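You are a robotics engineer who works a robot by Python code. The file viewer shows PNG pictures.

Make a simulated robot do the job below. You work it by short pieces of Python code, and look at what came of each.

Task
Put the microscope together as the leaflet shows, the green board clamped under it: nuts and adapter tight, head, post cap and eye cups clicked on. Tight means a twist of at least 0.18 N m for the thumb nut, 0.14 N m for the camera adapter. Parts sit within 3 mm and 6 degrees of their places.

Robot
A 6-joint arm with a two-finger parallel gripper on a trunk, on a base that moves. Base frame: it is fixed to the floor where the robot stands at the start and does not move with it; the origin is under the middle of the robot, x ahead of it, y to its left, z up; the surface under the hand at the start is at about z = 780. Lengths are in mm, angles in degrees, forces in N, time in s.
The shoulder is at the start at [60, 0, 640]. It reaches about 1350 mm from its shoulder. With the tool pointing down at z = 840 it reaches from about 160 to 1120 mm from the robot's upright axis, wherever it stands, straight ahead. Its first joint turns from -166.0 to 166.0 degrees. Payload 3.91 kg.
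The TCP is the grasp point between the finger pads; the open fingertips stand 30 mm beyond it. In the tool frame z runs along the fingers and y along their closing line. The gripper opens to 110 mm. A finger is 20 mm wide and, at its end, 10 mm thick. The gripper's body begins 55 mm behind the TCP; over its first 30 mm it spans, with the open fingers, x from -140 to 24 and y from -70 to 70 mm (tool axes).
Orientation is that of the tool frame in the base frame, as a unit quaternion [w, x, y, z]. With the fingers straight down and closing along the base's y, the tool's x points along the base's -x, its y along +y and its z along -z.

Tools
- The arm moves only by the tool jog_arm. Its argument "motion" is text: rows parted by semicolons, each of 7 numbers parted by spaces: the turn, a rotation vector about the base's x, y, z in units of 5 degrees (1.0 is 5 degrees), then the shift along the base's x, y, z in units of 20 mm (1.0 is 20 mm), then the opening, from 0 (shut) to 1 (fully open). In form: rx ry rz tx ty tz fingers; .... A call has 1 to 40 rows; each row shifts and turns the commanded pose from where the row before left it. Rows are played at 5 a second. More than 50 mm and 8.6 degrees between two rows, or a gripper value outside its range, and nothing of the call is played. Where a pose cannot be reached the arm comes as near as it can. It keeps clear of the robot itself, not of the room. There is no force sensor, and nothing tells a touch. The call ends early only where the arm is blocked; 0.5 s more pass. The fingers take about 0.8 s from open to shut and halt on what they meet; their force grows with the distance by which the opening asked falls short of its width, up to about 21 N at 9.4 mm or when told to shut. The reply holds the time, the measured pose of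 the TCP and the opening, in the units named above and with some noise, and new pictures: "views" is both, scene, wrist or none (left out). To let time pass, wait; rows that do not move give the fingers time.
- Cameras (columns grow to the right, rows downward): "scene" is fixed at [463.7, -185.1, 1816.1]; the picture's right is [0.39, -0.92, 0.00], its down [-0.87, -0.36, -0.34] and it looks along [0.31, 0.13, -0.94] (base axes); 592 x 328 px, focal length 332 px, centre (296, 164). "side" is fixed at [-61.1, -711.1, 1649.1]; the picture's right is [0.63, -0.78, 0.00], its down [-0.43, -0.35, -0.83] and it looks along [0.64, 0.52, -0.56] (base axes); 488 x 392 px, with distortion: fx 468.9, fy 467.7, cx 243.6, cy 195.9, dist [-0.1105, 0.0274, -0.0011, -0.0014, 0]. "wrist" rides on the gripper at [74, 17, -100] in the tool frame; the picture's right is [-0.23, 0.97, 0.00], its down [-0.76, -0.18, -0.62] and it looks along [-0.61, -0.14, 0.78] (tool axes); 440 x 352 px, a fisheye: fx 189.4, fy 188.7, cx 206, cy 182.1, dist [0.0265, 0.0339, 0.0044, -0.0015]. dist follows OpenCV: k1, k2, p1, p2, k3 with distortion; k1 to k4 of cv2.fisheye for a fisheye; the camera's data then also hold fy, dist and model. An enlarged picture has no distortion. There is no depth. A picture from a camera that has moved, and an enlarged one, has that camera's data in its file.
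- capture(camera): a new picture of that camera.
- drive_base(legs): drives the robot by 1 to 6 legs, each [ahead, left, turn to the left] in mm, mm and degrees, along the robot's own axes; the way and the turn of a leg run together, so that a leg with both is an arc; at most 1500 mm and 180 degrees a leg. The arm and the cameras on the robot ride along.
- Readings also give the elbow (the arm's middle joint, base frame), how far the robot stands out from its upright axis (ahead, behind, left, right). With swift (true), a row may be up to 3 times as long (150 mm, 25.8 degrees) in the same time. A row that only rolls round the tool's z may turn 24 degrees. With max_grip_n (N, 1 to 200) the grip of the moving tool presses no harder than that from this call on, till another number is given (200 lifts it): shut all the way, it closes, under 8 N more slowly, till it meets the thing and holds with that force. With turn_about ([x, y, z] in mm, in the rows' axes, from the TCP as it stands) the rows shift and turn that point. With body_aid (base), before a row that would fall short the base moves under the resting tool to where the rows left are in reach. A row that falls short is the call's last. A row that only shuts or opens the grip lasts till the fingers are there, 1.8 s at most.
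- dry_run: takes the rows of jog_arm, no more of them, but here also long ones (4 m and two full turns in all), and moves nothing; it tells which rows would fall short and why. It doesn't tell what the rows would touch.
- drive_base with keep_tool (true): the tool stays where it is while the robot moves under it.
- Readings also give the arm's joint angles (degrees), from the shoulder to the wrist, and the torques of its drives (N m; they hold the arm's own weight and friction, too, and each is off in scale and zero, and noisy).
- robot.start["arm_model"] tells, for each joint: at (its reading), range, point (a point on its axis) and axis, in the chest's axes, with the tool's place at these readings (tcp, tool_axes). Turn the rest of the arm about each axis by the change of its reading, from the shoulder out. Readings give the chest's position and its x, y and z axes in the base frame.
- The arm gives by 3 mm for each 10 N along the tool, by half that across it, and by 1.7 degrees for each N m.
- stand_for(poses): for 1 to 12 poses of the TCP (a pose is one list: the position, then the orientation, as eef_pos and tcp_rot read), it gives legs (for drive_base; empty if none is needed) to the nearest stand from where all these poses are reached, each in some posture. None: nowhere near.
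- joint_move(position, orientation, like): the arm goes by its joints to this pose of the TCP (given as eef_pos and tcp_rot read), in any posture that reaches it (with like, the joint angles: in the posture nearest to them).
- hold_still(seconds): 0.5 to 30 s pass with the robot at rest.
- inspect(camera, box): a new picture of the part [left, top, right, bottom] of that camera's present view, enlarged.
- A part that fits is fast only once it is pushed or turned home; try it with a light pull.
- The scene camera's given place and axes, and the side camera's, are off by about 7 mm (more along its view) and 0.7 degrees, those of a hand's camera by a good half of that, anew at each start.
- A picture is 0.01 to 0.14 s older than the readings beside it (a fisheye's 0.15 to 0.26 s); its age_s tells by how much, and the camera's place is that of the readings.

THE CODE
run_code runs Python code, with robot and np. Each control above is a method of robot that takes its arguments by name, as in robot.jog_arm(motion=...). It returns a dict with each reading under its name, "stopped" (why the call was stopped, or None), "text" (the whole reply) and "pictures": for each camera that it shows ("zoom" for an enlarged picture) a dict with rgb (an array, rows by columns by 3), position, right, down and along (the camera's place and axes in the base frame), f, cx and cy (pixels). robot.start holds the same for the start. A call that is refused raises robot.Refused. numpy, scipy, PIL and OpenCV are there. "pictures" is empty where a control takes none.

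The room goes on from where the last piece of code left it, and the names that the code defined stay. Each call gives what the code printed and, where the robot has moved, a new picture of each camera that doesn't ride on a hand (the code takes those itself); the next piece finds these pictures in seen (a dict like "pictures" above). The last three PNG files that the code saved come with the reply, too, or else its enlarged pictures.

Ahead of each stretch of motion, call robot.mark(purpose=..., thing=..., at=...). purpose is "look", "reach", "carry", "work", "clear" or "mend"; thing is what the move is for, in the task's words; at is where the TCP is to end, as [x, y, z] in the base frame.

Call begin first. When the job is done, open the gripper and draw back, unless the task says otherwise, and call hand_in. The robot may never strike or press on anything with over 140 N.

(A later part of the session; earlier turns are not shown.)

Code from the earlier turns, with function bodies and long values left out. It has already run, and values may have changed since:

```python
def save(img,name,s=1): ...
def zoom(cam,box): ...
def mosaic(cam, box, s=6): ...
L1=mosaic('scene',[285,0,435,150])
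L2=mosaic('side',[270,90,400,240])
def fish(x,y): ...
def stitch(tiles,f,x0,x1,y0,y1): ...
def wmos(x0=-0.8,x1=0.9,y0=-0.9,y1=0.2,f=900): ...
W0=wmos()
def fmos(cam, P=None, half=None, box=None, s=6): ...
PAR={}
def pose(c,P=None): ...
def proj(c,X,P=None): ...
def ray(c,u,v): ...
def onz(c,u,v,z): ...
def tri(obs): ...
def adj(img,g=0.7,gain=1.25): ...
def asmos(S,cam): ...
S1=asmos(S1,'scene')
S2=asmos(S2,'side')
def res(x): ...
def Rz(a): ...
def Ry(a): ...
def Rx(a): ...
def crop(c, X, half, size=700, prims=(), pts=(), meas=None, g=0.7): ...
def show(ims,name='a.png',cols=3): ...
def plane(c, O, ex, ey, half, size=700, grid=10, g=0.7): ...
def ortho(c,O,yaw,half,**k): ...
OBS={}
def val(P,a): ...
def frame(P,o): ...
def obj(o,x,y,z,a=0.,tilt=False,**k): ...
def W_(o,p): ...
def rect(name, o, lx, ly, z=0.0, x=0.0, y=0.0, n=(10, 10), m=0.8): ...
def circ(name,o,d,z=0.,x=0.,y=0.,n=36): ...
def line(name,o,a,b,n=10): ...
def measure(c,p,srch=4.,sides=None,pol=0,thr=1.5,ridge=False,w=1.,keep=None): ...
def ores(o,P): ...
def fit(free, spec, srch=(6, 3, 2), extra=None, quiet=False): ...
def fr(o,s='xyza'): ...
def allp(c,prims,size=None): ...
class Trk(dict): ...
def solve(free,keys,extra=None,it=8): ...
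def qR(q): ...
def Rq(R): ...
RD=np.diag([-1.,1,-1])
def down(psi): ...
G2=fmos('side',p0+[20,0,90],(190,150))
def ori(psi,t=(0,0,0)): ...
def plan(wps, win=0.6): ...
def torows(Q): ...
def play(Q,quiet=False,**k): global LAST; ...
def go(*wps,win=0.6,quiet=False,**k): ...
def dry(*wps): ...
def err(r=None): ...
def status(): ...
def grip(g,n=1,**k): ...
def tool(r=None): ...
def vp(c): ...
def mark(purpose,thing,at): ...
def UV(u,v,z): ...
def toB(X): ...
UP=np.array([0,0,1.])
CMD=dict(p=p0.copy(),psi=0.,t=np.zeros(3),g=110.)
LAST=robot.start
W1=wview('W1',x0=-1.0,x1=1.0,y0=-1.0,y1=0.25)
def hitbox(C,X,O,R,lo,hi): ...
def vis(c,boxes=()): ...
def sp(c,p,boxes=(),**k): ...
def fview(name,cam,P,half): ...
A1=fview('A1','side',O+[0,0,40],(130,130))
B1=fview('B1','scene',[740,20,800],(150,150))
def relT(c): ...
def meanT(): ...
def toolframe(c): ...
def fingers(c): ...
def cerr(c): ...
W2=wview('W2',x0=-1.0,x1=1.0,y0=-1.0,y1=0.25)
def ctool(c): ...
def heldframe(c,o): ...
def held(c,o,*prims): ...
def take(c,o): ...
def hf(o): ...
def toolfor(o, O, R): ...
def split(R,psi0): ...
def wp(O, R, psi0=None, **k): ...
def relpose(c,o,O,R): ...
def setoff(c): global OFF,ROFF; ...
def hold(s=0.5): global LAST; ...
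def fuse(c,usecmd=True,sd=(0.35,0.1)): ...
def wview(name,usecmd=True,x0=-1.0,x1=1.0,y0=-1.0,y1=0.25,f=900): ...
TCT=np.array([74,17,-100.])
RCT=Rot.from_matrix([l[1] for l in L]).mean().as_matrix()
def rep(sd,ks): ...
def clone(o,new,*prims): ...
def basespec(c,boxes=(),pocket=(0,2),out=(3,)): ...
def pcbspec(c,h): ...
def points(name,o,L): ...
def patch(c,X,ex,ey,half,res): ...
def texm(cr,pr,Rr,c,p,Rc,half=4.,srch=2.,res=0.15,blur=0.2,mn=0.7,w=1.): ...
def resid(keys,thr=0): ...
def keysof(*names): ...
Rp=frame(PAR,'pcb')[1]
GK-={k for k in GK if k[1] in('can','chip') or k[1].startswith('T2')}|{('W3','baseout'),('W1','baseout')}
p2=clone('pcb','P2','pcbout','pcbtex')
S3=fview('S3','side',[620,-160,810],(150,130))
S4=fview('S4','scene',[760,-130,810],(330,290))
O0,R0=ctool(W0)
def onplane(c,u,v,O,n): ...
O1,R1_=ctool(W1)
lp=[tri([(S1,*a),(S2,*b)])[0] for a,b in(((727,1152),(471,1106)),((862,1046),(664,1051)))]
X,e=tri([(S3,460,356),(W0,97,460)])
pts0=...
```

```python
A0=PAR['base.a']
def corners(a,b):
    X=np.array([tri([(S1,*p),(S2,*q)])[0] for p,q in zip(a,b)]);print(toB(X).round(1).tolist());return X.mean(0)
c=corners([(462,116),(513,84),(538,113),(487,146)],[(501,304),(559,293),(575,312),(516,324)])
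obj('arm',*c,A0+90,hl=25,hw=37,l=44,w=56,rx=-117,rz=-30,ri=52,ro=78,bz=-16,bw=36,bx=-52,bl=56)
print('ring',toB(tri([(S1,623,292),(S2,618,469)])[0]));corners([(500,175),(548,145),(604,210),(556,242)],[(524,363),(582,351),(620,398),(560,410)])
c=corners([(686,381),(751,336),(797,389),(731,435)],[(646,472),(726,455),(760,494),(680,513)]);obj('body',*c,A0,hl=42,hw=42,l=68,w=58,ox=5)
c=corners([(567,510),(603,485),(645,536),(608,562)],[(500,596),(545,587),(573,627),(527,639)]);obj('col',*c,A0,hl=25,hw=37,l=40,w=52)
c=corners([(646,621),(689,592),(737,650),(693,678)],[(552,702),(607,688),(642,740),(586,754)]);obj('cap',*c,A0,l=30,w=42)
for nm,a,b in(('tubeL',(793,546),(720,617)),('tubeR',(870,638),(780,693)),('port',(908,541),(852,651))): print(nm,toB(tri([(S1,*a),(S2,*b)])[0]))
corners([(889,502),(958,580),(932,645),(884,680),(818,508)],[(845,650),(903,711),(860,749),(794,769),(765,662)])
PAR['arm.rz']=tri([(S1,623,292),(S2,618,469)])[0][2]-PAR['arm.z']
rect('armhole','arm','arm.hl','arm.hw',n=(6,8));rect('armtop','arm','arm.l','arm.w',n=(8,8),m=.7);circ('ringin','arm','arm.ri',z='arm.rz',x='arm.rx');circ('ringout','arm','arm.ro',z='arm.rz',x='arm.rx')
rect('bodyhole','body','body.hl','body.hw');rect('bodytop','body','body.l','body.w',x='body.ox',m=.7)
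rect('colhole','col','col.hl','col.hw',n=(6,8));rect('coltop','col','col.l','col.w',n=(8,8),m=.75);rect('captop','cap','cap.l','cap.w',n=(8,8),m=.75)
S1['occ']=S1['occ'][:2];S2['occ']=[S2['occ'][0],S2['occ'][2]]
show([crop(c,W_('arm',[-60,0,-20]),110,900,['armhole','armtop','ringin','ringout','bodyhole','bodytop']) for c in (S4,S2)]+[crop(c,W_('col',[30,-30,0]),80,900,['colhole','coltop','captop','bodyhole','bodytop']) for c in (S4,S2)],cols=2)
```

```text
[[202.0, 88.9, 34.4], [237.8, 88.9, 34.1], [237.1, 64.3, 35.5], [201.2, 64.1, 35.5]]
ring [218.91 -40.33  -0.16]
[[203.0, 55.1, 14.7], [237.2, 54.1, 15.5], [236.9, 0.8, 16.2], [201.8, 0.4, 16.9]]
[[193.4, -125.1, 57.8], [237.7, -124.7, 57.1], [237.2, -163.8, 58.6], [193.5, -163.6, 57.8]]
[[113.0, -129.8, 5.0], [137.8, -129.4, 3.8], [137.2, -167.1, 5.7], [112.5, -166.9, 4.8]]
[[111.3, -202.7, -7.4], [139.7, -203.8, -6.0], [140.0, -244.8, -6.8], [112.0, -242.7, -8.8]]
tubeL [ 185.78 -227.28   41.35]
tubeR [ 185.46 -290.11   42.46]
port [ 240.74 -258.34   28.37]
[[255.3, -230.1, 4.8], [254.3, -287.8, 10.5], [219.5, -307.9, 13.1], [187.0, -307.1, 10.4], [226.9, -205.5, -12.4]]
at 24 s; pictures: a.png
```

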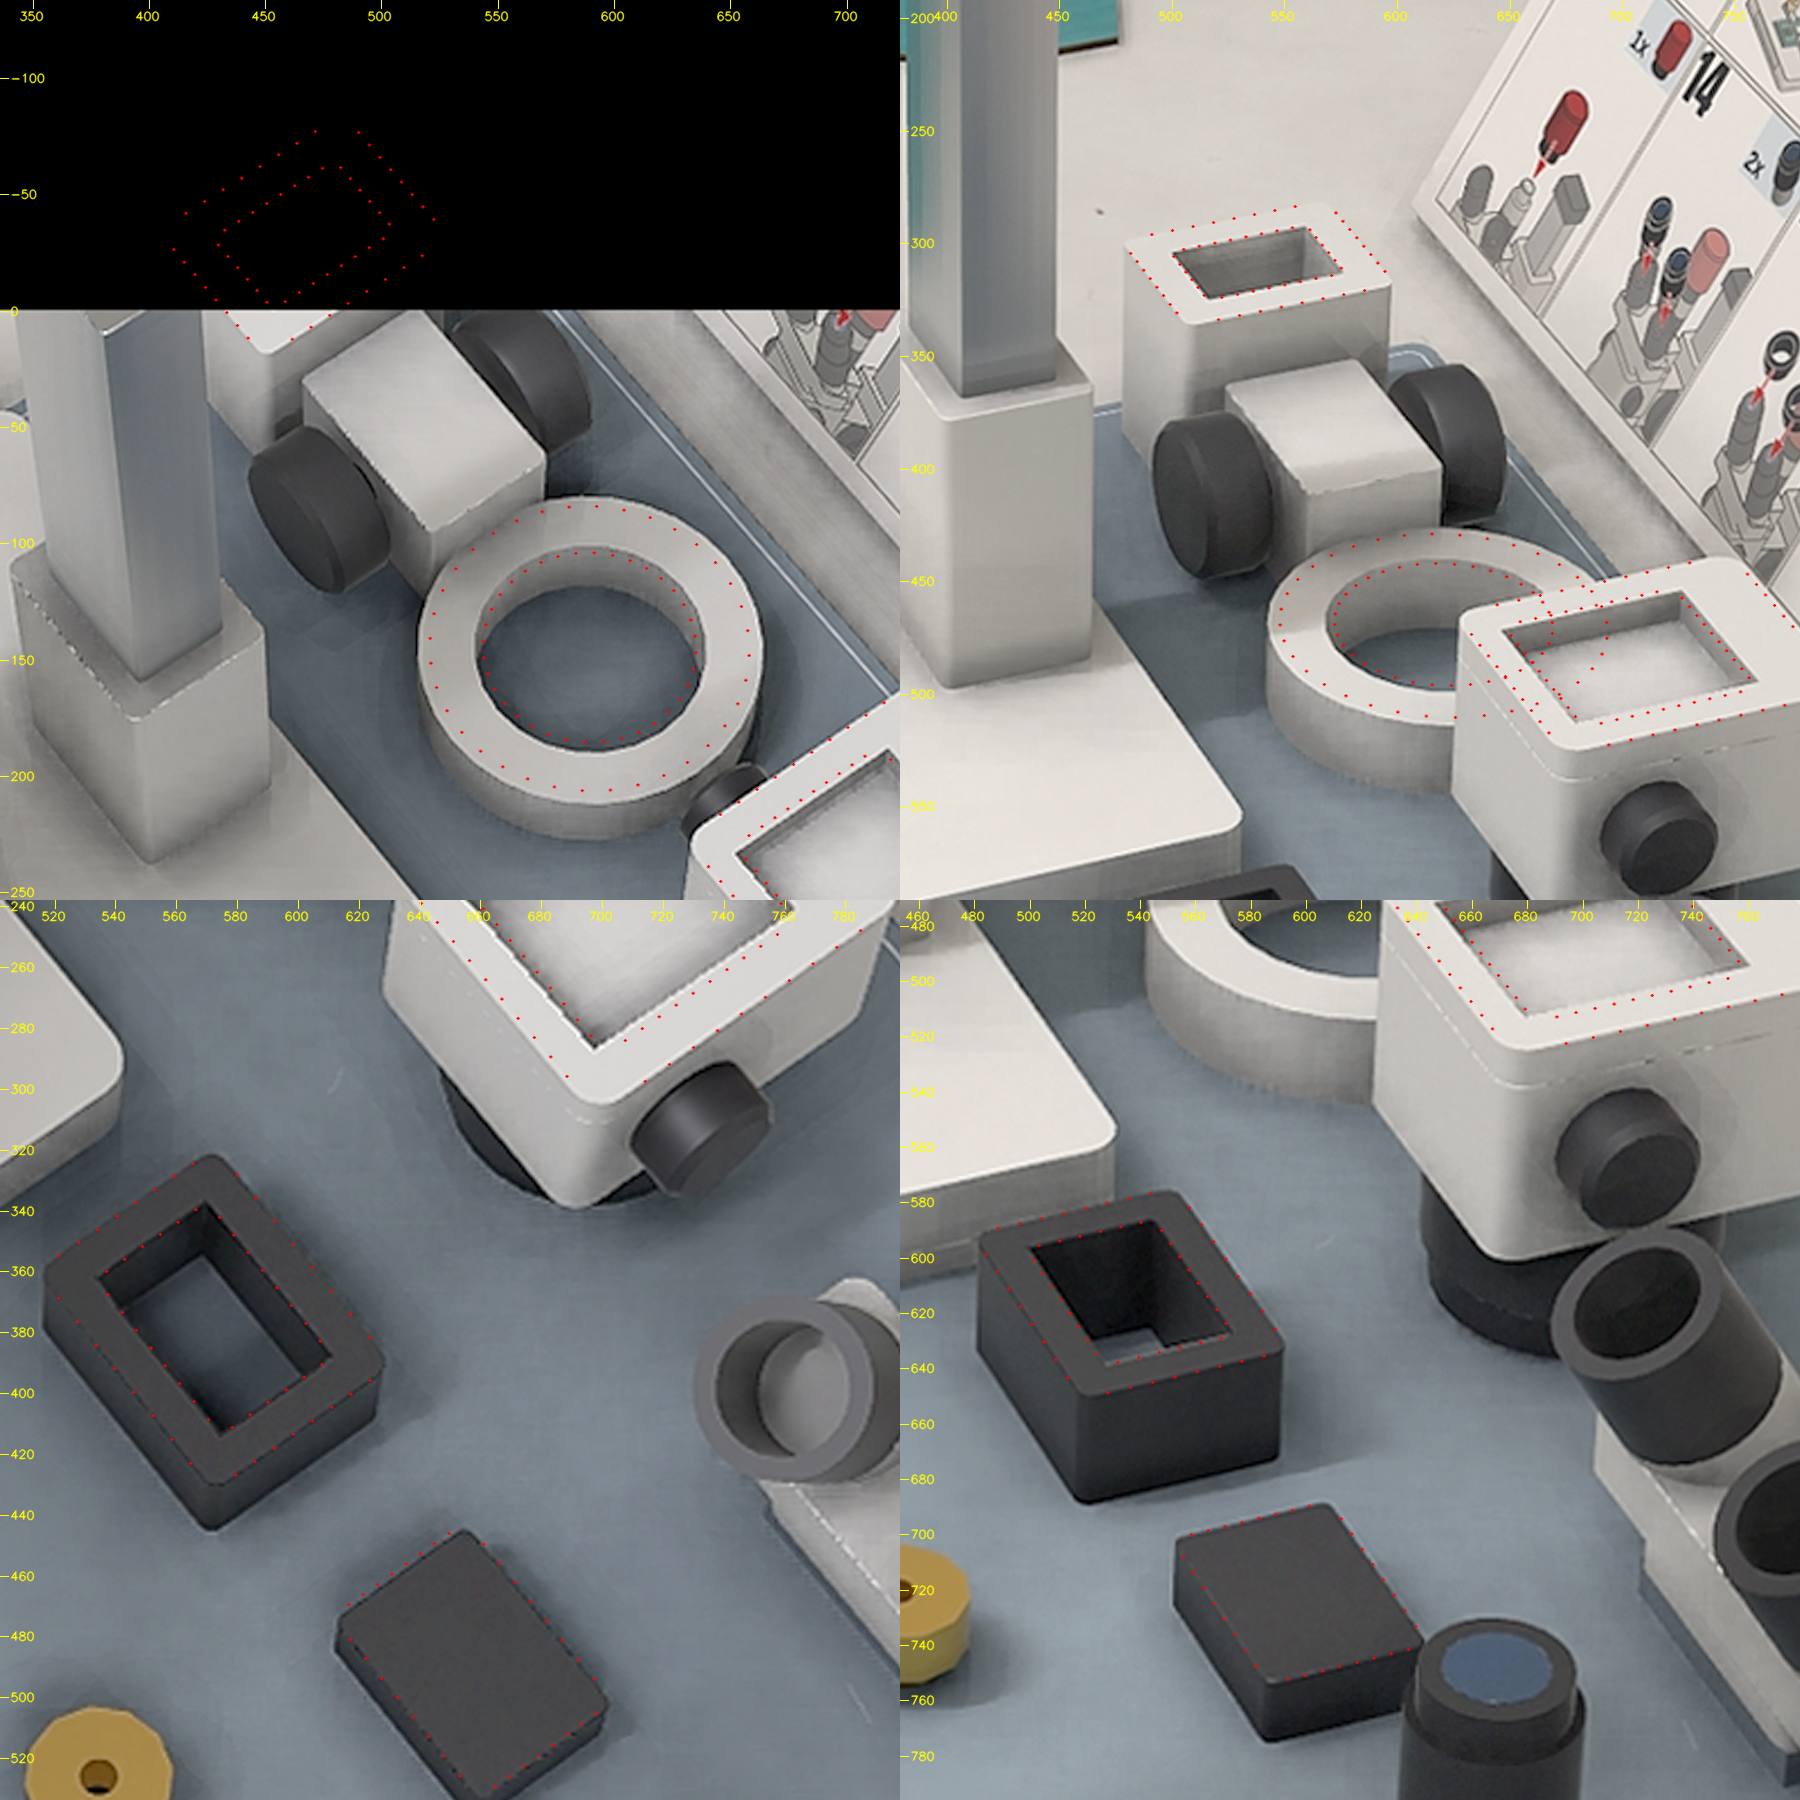

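```python
lib10=r'''
def boxpts(lo,hi,st=7):
    ax=[np.linspace(a,b,max(2,int(np.ceil((b-a)/st))+1)) for a,b in zip(lo,hi)];G=np.stack(np.meshgrid(*ax,indexing='ij'),-1)
    m=np.ones(G.shape[:3],bool);m[1:-1,1:-1,1:-1]=False;return G[m]
def cylpts(r,z0,z1):
    t=np.linspace(0,2*np.pi,40);return np.concatenate([np.c_[k*np.cos(t),k*np.sin(t),0*t+z] for k,z in [(r,z) for z in np.arange(z0,z1+1,10)]+[(r*.7,z1)]])
_cam=boxpts([-14,-14,-22],[14,14,0],5)@RCT.T+TCT
HAND={'copper':np.r_[boxpts([-140,-47,-122],[-80,47,-55]),boxpts([-95,-15,-142],[-30,15,-118])],'camera':np.r_[_cam,boxpts([35,0,-135],[80,22,-105])],'body':boxpts([-24,-70,-105],[24,70,-55]),'wrist':np.r_[cylpts(42,-140,-105),cylpts(62,-260,-150)]}
def fingerpts(g):
    a=np.r_[boxpts([-10,g/2,4],[10,g/2+10,30],5),boxpts([-11,g/2,-55],[11,g/2+14,4],6)];return np.r_[a,a*[1,-1,1]]
def sdbox(X,lo,hi):
    lo=np.array(lo,float);hi=np.array(hi,float);q=np.abs(X-(lo+hi)/2)-(hi-lo)/2;return np.linalg.norm(np.maximum(q,0),axis=1)+np.minimum(q.max(1),0)
def clear(Q,skip=(),load=None,thr=14,n=3):
    a=np.r_[CMD['p'],CMD['psi'],CMD['t'],CMD['g']];Q=np.vstack([a,Q]);Q=np.array([Q[i]+(Q[i+1]-Q[i])*k/n for i in range(len(Q)-1) for k in range(1,n+1)]);best={}
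    for i,b in enumerate(Q):
        R=ori(b[3],b[4:7]);parts=dict(HAND,fingers=fingerpts(max(b[7],GMIN[0])))
        if load is not None: parts['load']=load
        for pn,pts in parts.items():
            X=toB(b[:3]+[0,0,1.5]+pts@R.T);cen=X.mean(0);rad=np.linalg.norm(X-cen,axis=1).max()
            for sn,B in SCENE.items():
                if sn in skip: continue
                Y,cc=X,cen[None]
                if len(B)==4: Y=(X-B[2])@B[3];cc=(cc-B[2])@B[3]
                if sdbox(cc,B[0],B[1])[0]>rad+thr: continue
                d=sdbox(Y,B[0],B[1]).min()
                if d<best.get((pn,sn),(thr,))[0]: best[(pn,sn)]=(d,(i+1)/n)
    print('clearance',f'({len(Q)//n} rows):',', '.join(f'{k[0]}-{k[1]} {v[0]:.1f}@{v[1]:.1f}' for k,v in sorted(best.items(),key=lambda e:e[1][0])));return best
def cgo(*wps,win=0.6,skip=(),load=None,lim=1.0,quiet=False,only=False,**k):
    Q=plan(wps,win);b=clear(Q,skip,load)
    if only: return Q
    if any(v[0]<lim for v in b.values()): raise RuntimeError('too near; not moved')
    return play(Q,quiet,**k)
GMIN=[0]
def around(o,r,top):
    p=toB(W_(o,[0,0,0])) if isinstance(o,str) else o;r=np.broadcast_to(r,2);return ([p[0]-r[0],p[1]-r[1],-20],[p[0]+r[0],p[1]+r[1],top])
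def heldpts(o,*boxes):
    o2,R2=frame(PAR,o+'H');return (o2+np.concatenate([boxpts(lo,hi,6) for lo,hi in boxes])@R2.T)@RD
'''
exec(lib10)
lf=[toB(tri([(asmos(L1,'scene'),*a),(asmos(L2,'side'),*b)])[0]) for a,b in [((853,473),(720,355)),((486,877),(373,868)),((42,372),(33,467))]];print(lf)
e3=(lf[0]-lf[1]);Ln=np.linalg.norm(e3);e3/=Ln;e2=np.array([0,1.,0]);e3[1]=0;e1=np.cross(e2,e3)
SCENE={'post':([105,-18.5,0],[130,18.5,220]),'housing':([97,-26,0],[138,26,82]),'plate':([-75,-100,-20],[145,100,0]),'mat':([-110,-480,-60],[500,400,-20]),
'studL':([-3,40,0],[3,46,24]),'studR':([-3,-46,0],[3,-40,24]),'leaflet':([0,0,0],[60,430,Ln],lf[1],np.stack([e1,e2,e3],1)),
'armS':([191,54,-20],[248,99,35]),'armK':([180,-3,-20],[260,55,20]),'armR':([176,-83,-20],[262,2,0]),'body':([184,-188,-20],[258,-100,58]),'head':([170,-310,-20],[258,-207,50]),
'adap':around(toB(pts0['adap']),15,16),'red':around(toB(pts0['red']),21,28),'nut1':around('nut1',13,-4),'nut2':around('nut2',13,-4),'col':around('col',(20,26),5),'cap':around('cap',(15,21),-6),
'ep1':around('ep1',15,32),'ep2':around('ep2',15,32),'cup1':around('cup1',19,-2),'cup2':around('cup2',19,-2),'lamp1':([-38,-456,-20],[10,-434,65]),'lamp2':([46,-456,-20],[95,-434,65]),
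'cl1':around(toB(W_('cl1',[6,0,0])),(8,21),-6),'cl2':around(toB(W_('cl2',[6,0,0])),(8,21),-6)}
OFF=np.array([0,0.1,1.8]);ROFF=np.array([0,0.1,0.1])
tg=W_('cl2',[6,0,-5.2+30]);w=wp(tg,down(PAR['cl2.a']+180),v=80)
mark('reach','clamp bar',tg)
cgo(dict(p=CMD['p']+42*UP,v=130),dict(w,p=w['p']+50*UP,g=34,v=200),dict(w,g=28),skip=['plate'])
grip(0)
W12=wview('W12')
fit(vp(W12),[sp(W12,'matline',ridge=True,thr=3)]+[sp(W12,p) for p in ['cup2in']],srch=(10,6,3));print(cerr(W12))
take(W12,'cl2');h12=held(W12,'cl2','cl2out','cl2hole');save(allp(W12,h12+['cl1out','matline','cup2in']),'a.png')
```

```text
[array([ 460.31, -242.29,  234.41]), array([ 308.39, -243.46,  -24.05]), array([308.54, 175.51, -22.69])]
clearance (18 rows): fingers-cl2 5.9@18.0, fingers-mat 8.2@18.0
t=28.4 pos=[588.8, -173.3, 825.5] psi=59.5 err=[ 0.92 -0.59  2.08] rot=[0.09 0.41 0.11] gap=28.8 tq=[-0.57, -25.3, -1.46, -16.31, 0.34, 0.09, -0.07] j=[18.1, -0.4, 0.0, 116.6, 0.0, 63.9, -77.8]
t=29.0 pos=[588.6, -173.3, 825.3] psi=59.5 err=[ 0.72 -0.59  1.88] rot=[ 0.21 -0.04  0.27] gap=14.8 tq=[-0.67, -24.85, -1.46, -16.56, 0.48, 0.16, -0.1] j=[18.2, -0.5, 0.0, 116.7, 0.3, 63.5, -78.1]
W12_0=-0.17(0.19)  W12_1=-0.42(0.17)  W12_2=0.13(0.14)  W12_3=-0.03(0.08)  W12_4=0.02(0.06)  W12_5=0.02(0.05)
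   res W12/matline:8:0.18 W12/cup2in:34:0.13
(array([0.06, 0.09, 1.72]), array([ 0.15, -0.04,  0.23]))
at 29 s; pictures: scene, side, a.png
```

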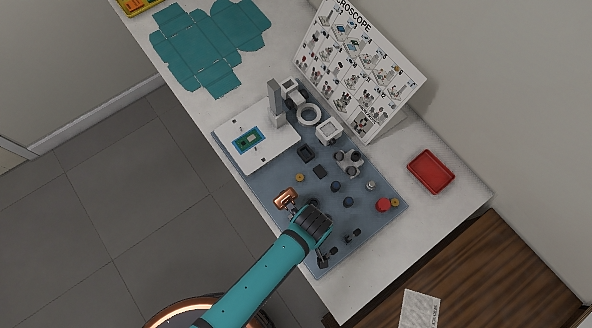

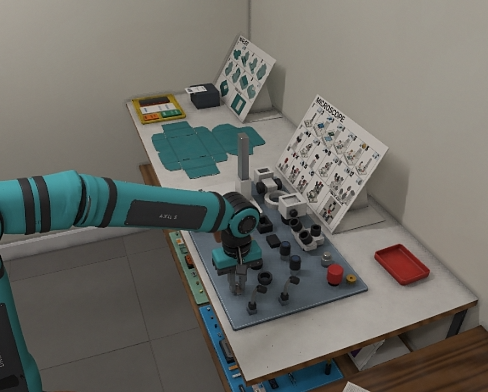

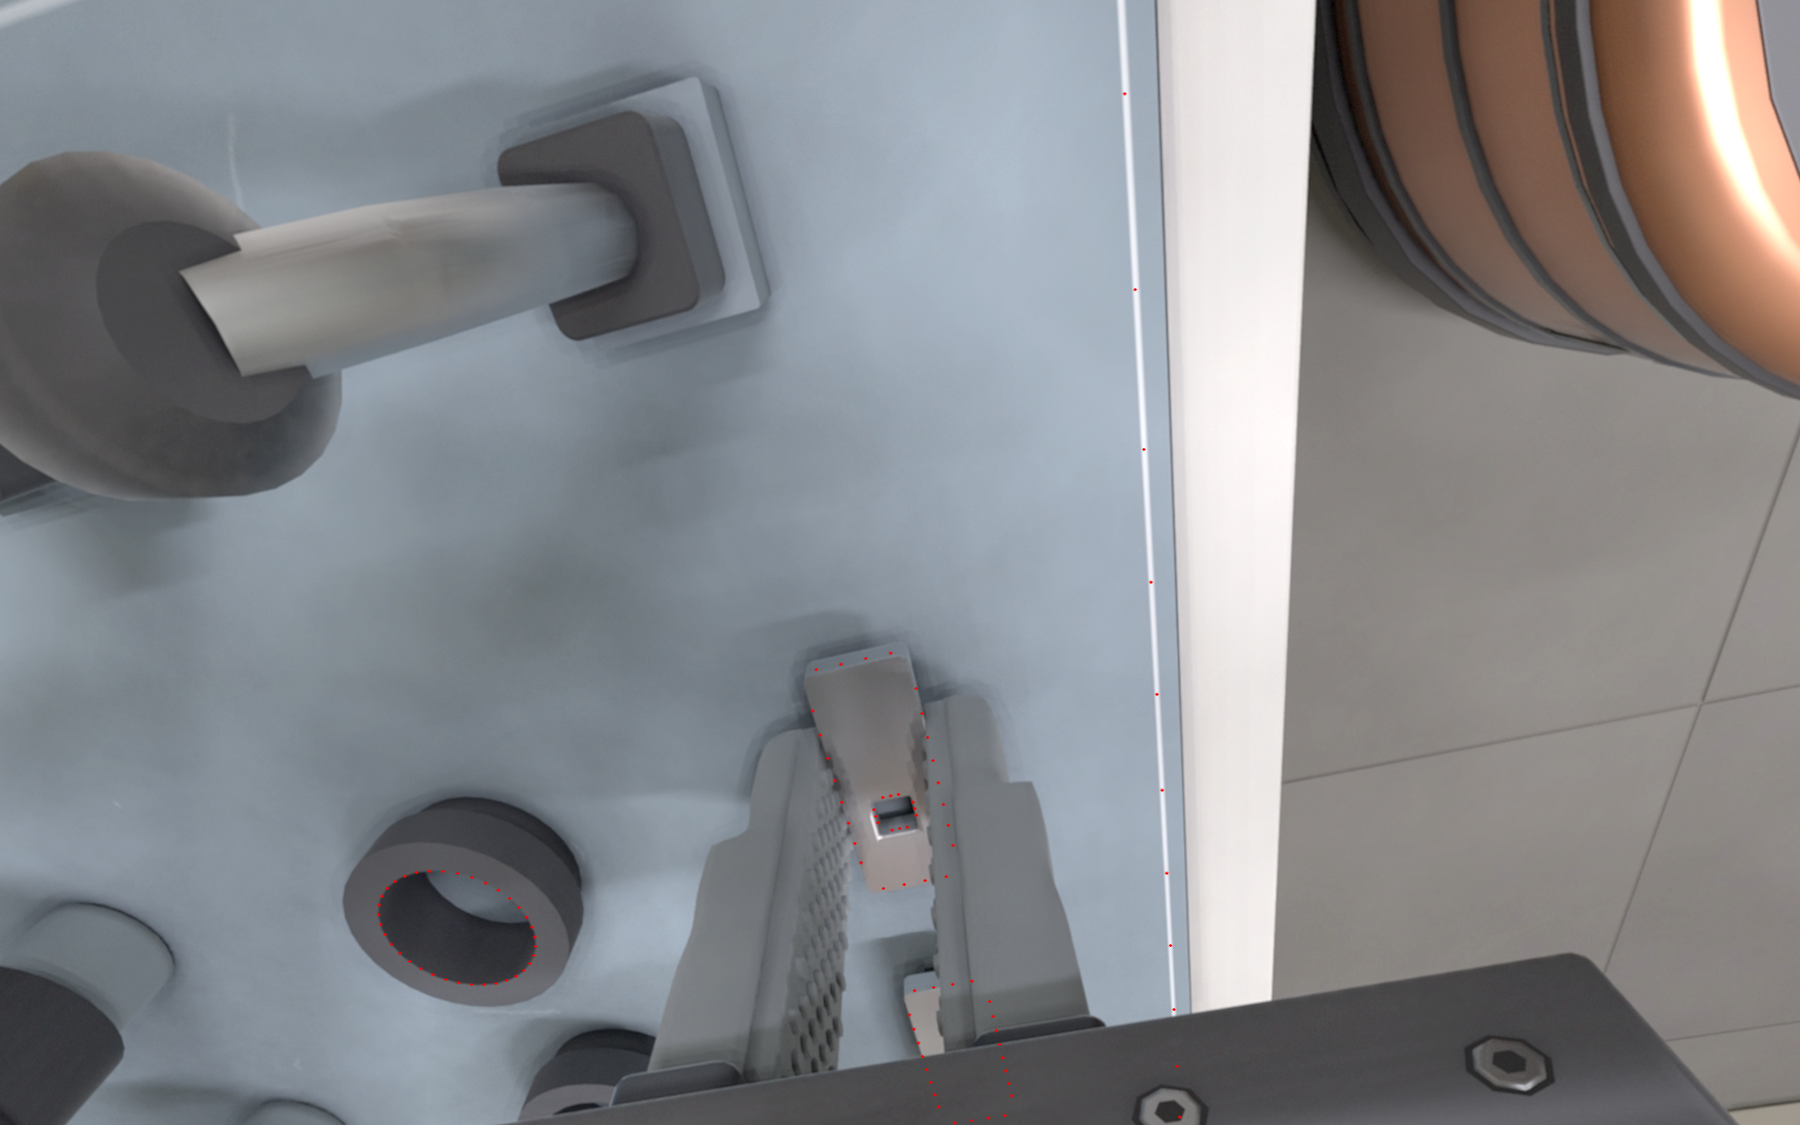

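```python
S5=fview('S5','scene',UV(70,0,40),(230,220));S6=fview('S6','side',UV(70,0,90),(190,190))
def clspec(c,h): return [(c,h[0],dict(sides=[0,2])),sp(c,h[0],sides=[1,3]),(c,h[1],{})]
fit(fr('cl2H','xya'),[(W12,h12[0],dict(sides=[0,1,2,3],keep=vis(W12))),(W12,h12[1],{})],srch=(5,3));print([round(PAR[k],2) for k in hf('cl2')])
RB=frame(PAR,'base')[1];RL=RB@Rz(-90);sL=UV(0,43.15,0)
O,R=toolfor('cl2',sL+32*UP,RL);OFF=np.array([0,0.75,1.8]);ROFF=np.array([0,0.05,0])
mark('carry','clamp bar',O-24*UP);GMIN[0]=16;del SCENE['cl2']
w=wp(O,R,v=70)
cgo(dict(p=CMD['p']+52*UP,v=130),dict(w,p=w['p']+20*UP,v=200),w)
W13=wview('W13');h13=held(W13,'cl2','cl2out','cl2hole')
def basefit(c,extra=(),boxes=(),pocket=(0,2),srch=(10,6,3)):
    for it in range(2):
        k=[texm(W2,'pcbtex',Rp,c,p2[1],frame(PAR,'P2')[1],blur=.15,mn=.8)]
        if it==0: solve(vp(c),k+[measure(e[0],e[1],srch=srch[0],**e[2]) for e in basespec(c,boxes,pocket=pocket)])
    for sr in srch[1:]:
        kk=k+[measure(e[0],e[1],srch=sr,**e[2]) for e in basespec(c,boxes,pocket=pocket)+list(extra)];solve(vp(c),kk)
    resid(kk);print('off',cerr(c));return kk
k13=basefit(W13,[sp(W13,'studR',pol=1,thr=.7)],pocket=(0,2,3))
A13=fview('A13','side',sL+25*UP,(70,60))
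fit(fr('cl2H','xya'),[sp(W13,h13[0]),(W13,h13[1],{})],srch=(4,3))
print(relpose(W13,'cl2',sL,RL))
show([crop(W13,sL+25*UP,35,900,h13+['studL']),crop(A13,sL+25*UP,35,900,h13+['studL'])])
```

```text
cl2H.x=6.64(0.04)  cl2H.y=-0.20(0.05)  cl2H.a=179.61(0.27)
   res W12/W12:cl2out:9:0.19 W12/W12:cl2hole:12:0.50
[6.64, -0.2, -24.74, 179.61, np.float64(-0.2), np.float64(-0.05)]
clearance (17 rows): fingers-studL 5.4@17.0, fingers-mat 9.7@0.3
t=33.3 pos=[826.3, 157.4, 862.3] psi=59.8 err=[-0.11  1.05  0.72] rot=[-0.09  0.09 -0.25] gap=14.8 tq=[-0.22, -45.71, -0.93, -18.3, 0.23, 0.08, -0.09] j=[-11.6, 19.3, 0.0, 87.2, 0.0, 73.0, -48.1]
W13/P2:pcbtex:94:2.43 W13/pocket:30:0.37 W13/sockL:4:1.20 W13/studR:10:1.92
off (array([0.7 , 1.44, 1.44]), array([-0.07, -0.01, -0.11]))
cl2H.x=6.59(0.05)  cl2H.y=0.03(0.06)  cl2H.a=180.23(0.28)
   res W13/W13:cl2out:8:0.21 W13/W13:cl2hole:12:0.81
(array([-0.89,  0.07, 31.64]), array([ 0.09, -0.03,  0.51]))
at 33 s; pictures: scene, side, a.png
```

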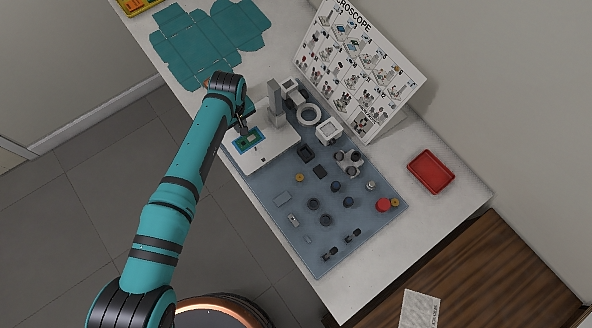

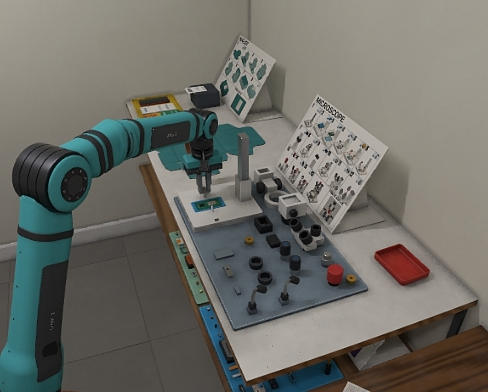

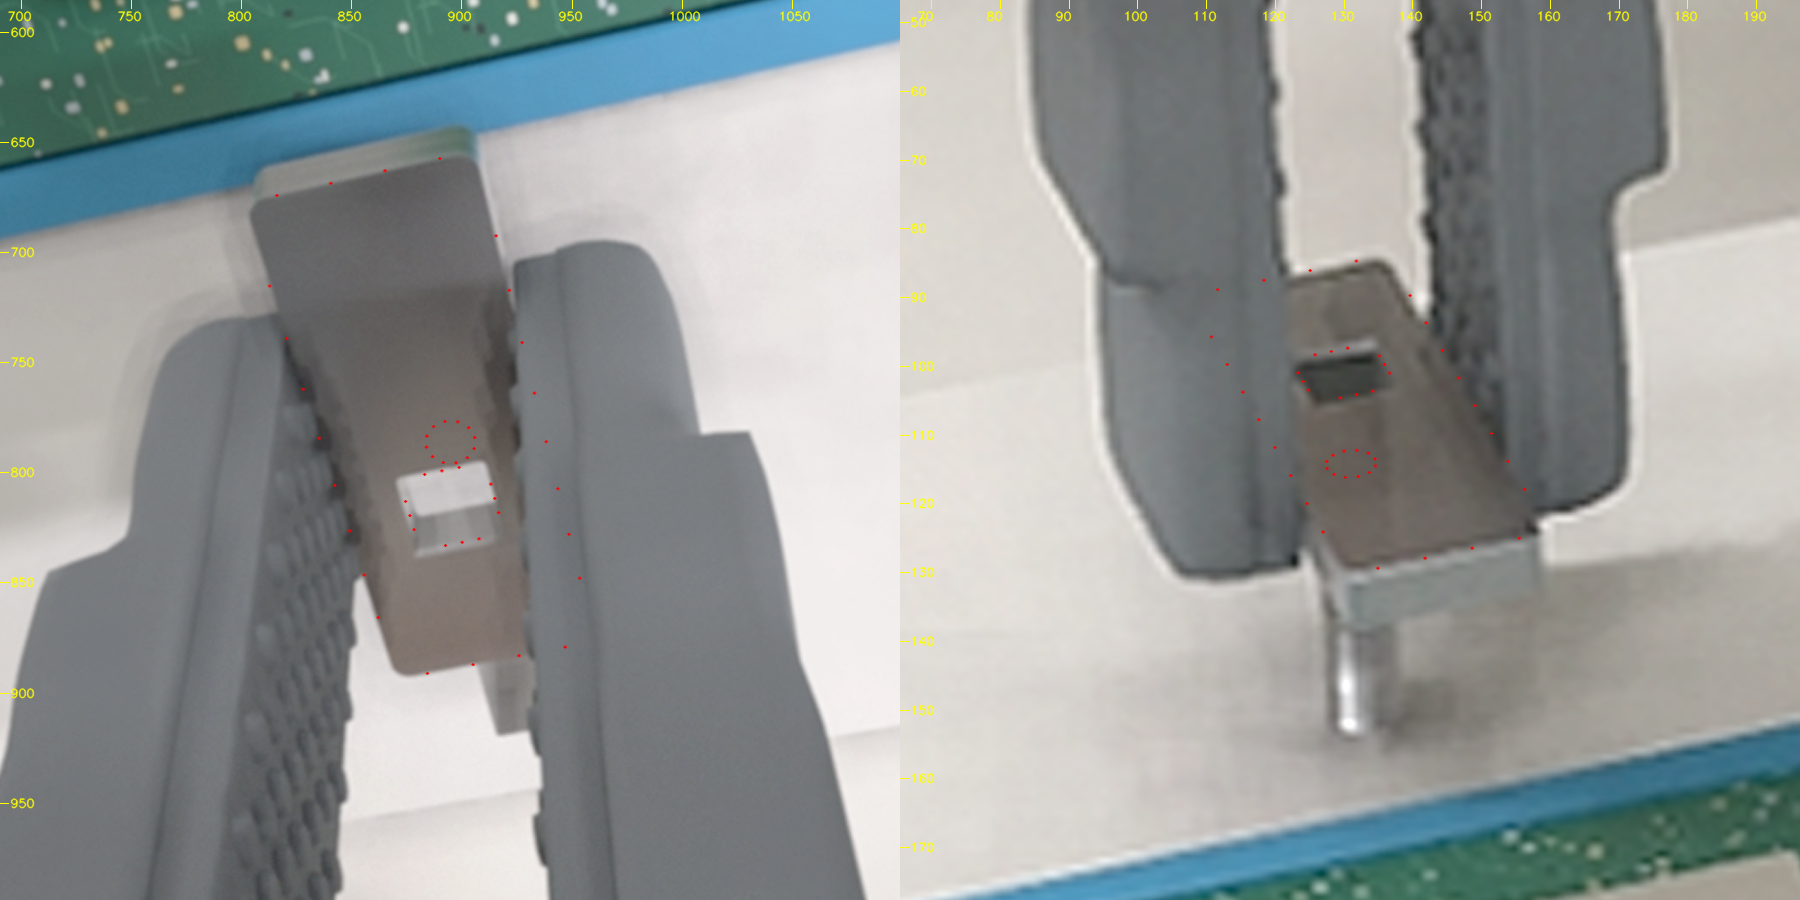

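```python
k=[texm(W2,'pcbtex',Rp,W13,p2[1],frame(PAR,'P2')[1],blur=.15,mn=.8)]
print(ores(OBS[k[0]],PAR).reshape(-1,2)[::4].round(1).tolist())
fuse(W13);solve(vp(W13),k,it=12);resid(k);print(cerr(W13))
save(allp(W13,['pocket','sockR','sockL','studR','baseout']+p2),'a.png')
```

```text
[[-5.2, 0.1], [-5.4, 0.8], [-5.3, 0.8], [-5.3, 0.6], [-5.1, 0.6], [-4.9, 0.6], [-4.5, 0.7], [-4.4, 0.7], [-4.4, 0.4], [-5.7, -0.2], [-4.9, 0.1], [-4.3, 0.3]]
W13/P2:pcbtex:94:0.09
(array([1.32, 1.01, 1.08]), array([-0.1 , -0.08, -0.13]))
at 33 s; pictures: a.png
```

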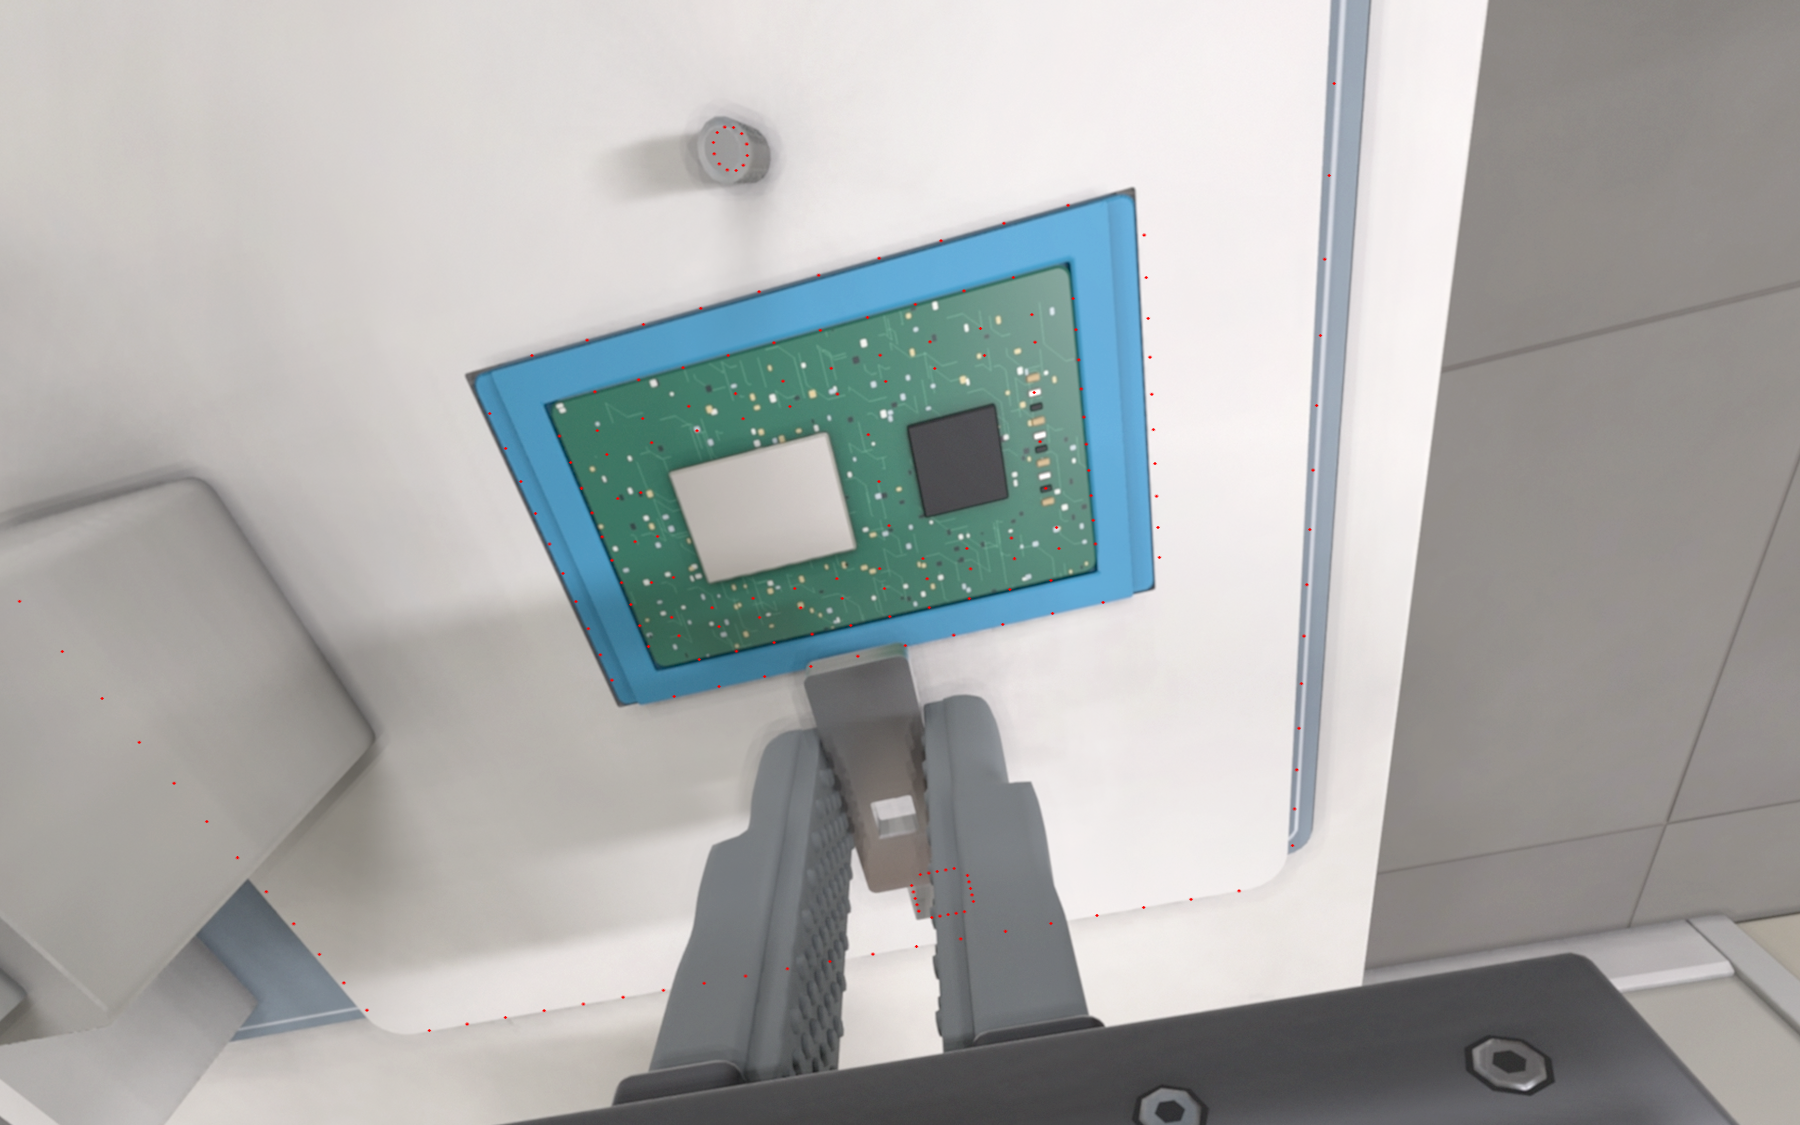

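```python
fuse(W13)
k13=fit(vp(W13),basespec(W13,pocket=(0,2,3),out=(0,))+[sp(W13,'studR',thr=.5)],srch=(8,4,2));print(cerr(W13))
for it in range(2):
    k=[texm(W2,'pcbtex',Rp,c,p2[1],frame(PAR,'P2')[1],blur=b,mn=.7) for c,b in((W13,.15),(S5,.4),(S6,.35))];sd=solve(fr('P2'),k)
resid(k);print(toB(W_('P2',[0,0,0])),PAR['P2.a']-PAR['base.a'])
GK|=set(k13)|set(k)
fit(fr('cl2H','xyza'),[sp(W13,h13[0]),(W13,h13[1],{}),(A13,h13[0],dict(sides=[0])),(A13,h13[1],{})],srch=(3,2))
print(relpose(W13,'cl2',sL,RL))
```

```text
W13_0=0.40(0.10)  W13_1=0.50(0.16)  W13_2=-0.80(0.09)  W13_3=0.01(0.06)  W13_4=-0.06(0.04)  W13_5=0.01(0.03)
   res W13/sockL:5:0.05 W13/baseout:5:0.12 W13/pocket:30:0.12 W13/studR:12:0.20
(array([0.57, 1.52, 0.79]), array([-0.08,  0.01, -0.11]))
S5/P2:pcbtex:94:0.33 W13/P2:pcbtex:96:0.14
[-0.51 -0.04  1.53] 0.08316483575060118
cl2H.x=6.44(0.13)  cl2H.y=0.05(0.07)  cl2H.z=-24.52(0.21)  cl2H.a=180.20(0.29)
   res W13/W13:cl2out:8:0.54 W13/W13:cl2hole:12:0.74 A13/W13:cl2out:4:0.96 A13/W13:cl2hole:12:0.24
(array([-0.73, -0.1 , 31.21]), array([ 0.08, -0.05,  0.48]))
at 33 s; pictures: none, as the robot has not moved
```

```python
def force(r0,r=None):
    # upward force on the hand, from shoulder and elbow torques
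    r=r or LAST;p=np.array(r['eef_pos']);e=np.array(r['elbow']);a=np.array([np.hypot(p[0]-60,p[1]),np.hypot(*(p-e)[:2])])/1000
    return (np.array(r['joint torques'])-r0['joint torques'])[[1,3]]/a
r0=LAST;setoff(W13)
O,R=toolfor('cl2',sL+29.5*UP,RL);w=wp(O,R,T=0.3)
go(w,dict(p=w['p']-9*UP,v=25),win=0.2);F_=force(r0);print(F_)
if F_.mean()<6:
    go(dict(p=w['p']-21*UP,v=25),win=0.2);print(force(r0))
W14=wview('W14');k14=basefit(W14,pocket=(0,2,3));print(relpose(W14,'cl2',sL,RL))
A14=fview('A14','side',sL+15*UP,(70,60))
show([crop(W14,sL+8*UP,35,900),crop(A14,sL+8*UP,35,900)])
```

```text
t=34.7 pos=[826.2, 156.3, 853.0] psi=59.4 err=[0.11 0.64 2.13] rot=[-0.17  0.05 -0.18] gap=14.8 tq=[0.95, -44.68, -1.12, -17.62, -0.16, -0.17, -0.09] j=[-11.5, 19.5, 0.0, 88.0, 0.1, 72.1, -47.8]
[1.32 1.26]
t=35.8 pos=[825.8, 156.2, 842.4] psi=59.4 err=[-0.29  0.54  3.53] rot=[-0.17  0.05 -0.28] gap=14.8 tq=[1.24, -44.8, -1.43, -17.5, -0.11, -0.19, -0.14] j=[-11.5, 19.8, 0.0, 88.9, 0.1, 71.1, -47.8]
[1.16 1.48]
W14/P2:pcbtex:84:0.16 W14/pocket:30:0.12 W14/sockL:6:0.17
off (array([0.59, 0.68, 2.31]), array([-0.09,  0.01, -0.1 ]))
(array([ 0.72,  0.45, 10.02]), array([ 0.01, -0.01,  0.01]))
at 36 s; pictures: scene, side, a.png
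```

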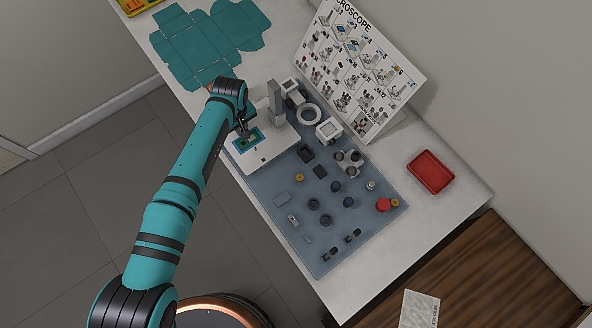

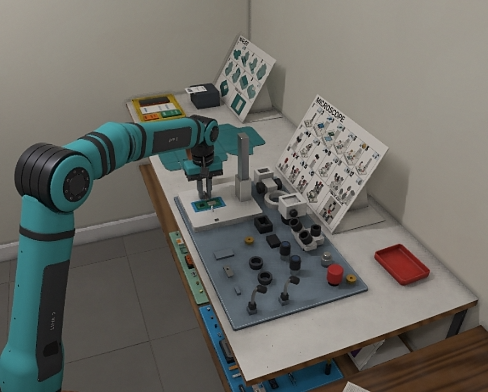

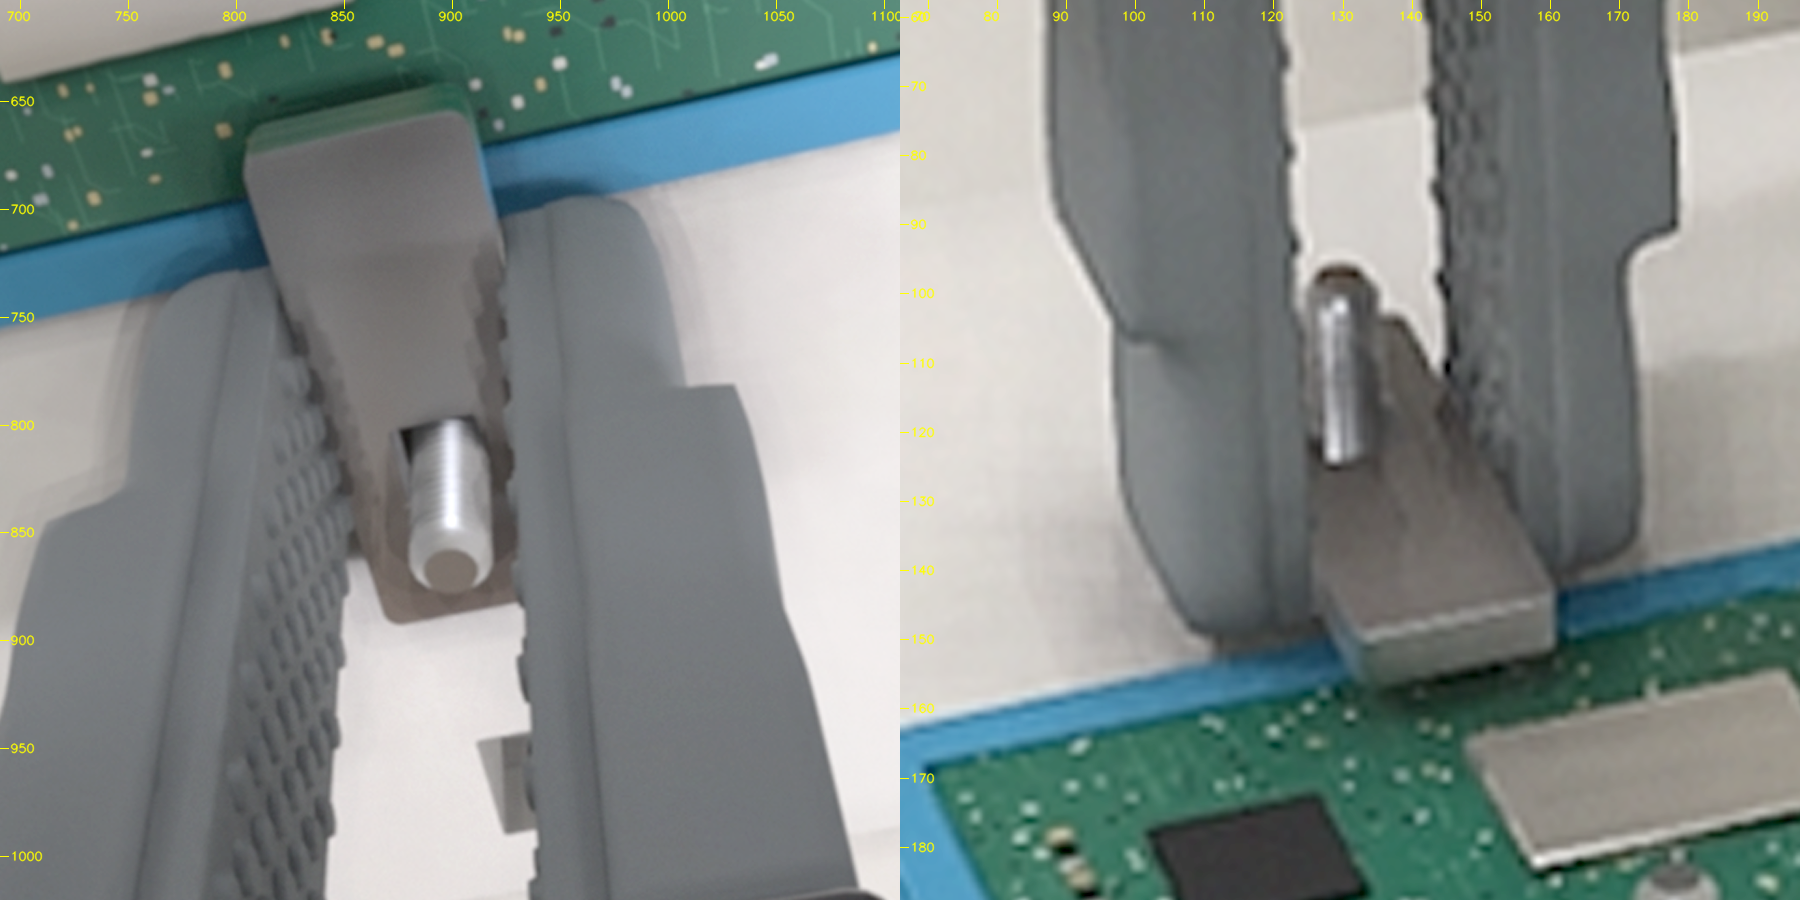

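```python
go(dict(p=CMD['p']-2.0*UP+RL@[-0.4,-0.25,0],v=10),win=0.2);print(force(r0))
mark('clear','clamp bar',CMD['p']+45*UP)
grip(27,2);GMIN[0]=0
def PH(phi): return PAR['base.a']+phi
OFF=np.array([0,0.1,1.8]);ROFF=np.array([0,0.1,0.1])
tg=W_('cl1',[6,0,-5.2+30]);w=wp(tg,down(PAR['cl1.a']),psi0=-120,v=70)
mark('reach','second clamp bar',tg)
cgo(dict(p=CMD['p']+45*UP,v=130),dict(p=UV(-25,-70,85),psi=PH(65),v=190),dict(w,p=w['p']+40*UP,g=28,v=200),w,skip=['plate'])
grip(0)
W15=wview('W15')
fit(vp(W15),[sp(W15,'matline',ridge=True,thr=3)]+[sp(W15,p) for p in ['cup1in','cup2in']],srch=(12,6,3));print(cerr(W15))
take(W15,'cl1');h15=held(W15,'cl1','cl1out','cl1hole')
A15=fview('A15','side',UV(0,0,10),(120,70));B15=fview('B15','scene',UV(0,0,10),(130,80))
save(allp(W15,h15+['matline','cup1in','cup2in']),'a.png');show([crop(A15,sL+8*UP,45,700),ortho(B15,UV(0,20,8),A0,45)],'b.png')
```

```text
t=36.7 pos=[827.5, 156.8, 839.5] psi=59.4 err=[1.42 0.67 2.63] rot=[-0.17  0.05 -0.28] gap=14.8 tq=[1.38, -43.86, -1.45, -17.16, -0.33, -0.02, -0.08] j=[-11.5, 19.9, 0.0, 89.0, 0.1, 70.8, -47.8]
[2.36 2.11]
t=37.4 pos=[827.1, 155.1, 838.0] psi=59.4 err=[ 1.02 -1.03  1.13] rot=[-0.23  0.15 -0.28] gap=26.7 tq=[-0.59, -42.87, -0.88, -15.61, 0.17, 0.26, -0.04] j=[-11.4, 19.9, 0.0, 88.9, 0.0, 70.9, -47.8]
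clearance (30 rows): copper-post 4.1@8.3, fingers-cl1 5.9@28.7, copper-lamp1 7.9@30.0, fingers-mat 8.0@30.0, fingers-studL 9.9@2.3
t=43.9 pos=[622.5, -114.5, 825.4] psi=-120.6 err=[-0.01 -0.51  2.2 ] rot=[-0.04 -0.06 -0.13] gap=28.4 tq=[-1.35, -26.65, -1.28, -16.62, 0.11, 0.12, -0.06] j=[11.6, 1.2, 0.0, 114.8, -0.1, 63.7, 109.1]
t=45.2 pos=[622.4, -114.0, 825.0] psi=-120.6 err=[-0.11 -0.01  1.8 ] rot=[-0.21  0.24 -0.03] gap=15.0 tq=[-1.18, -26.51, -1.52, -16.42, 0.2, 0.14, -0.05] j=[11.5, 1.2, 0.0, 114.9, -0.1, 63.7, 109.2]
W15_0=0.00(0.17)  W15_1=-1.29(0.16)  W15_2=-0.10(0.10)  W15_3=-0.02(0.06)  W15_4=-0.10(0.07)  W15_5=0.05(0.06)
   res W15/matline:6:0.17 W15/cup1in:31:0.24 W15/cup2in:9:1.18
(array([ 0.03, -1.52,  1.46]), array([-0.14, -0.01,  0.02]))
at 45 s; pictures: scene, side, a.png, b.png
```

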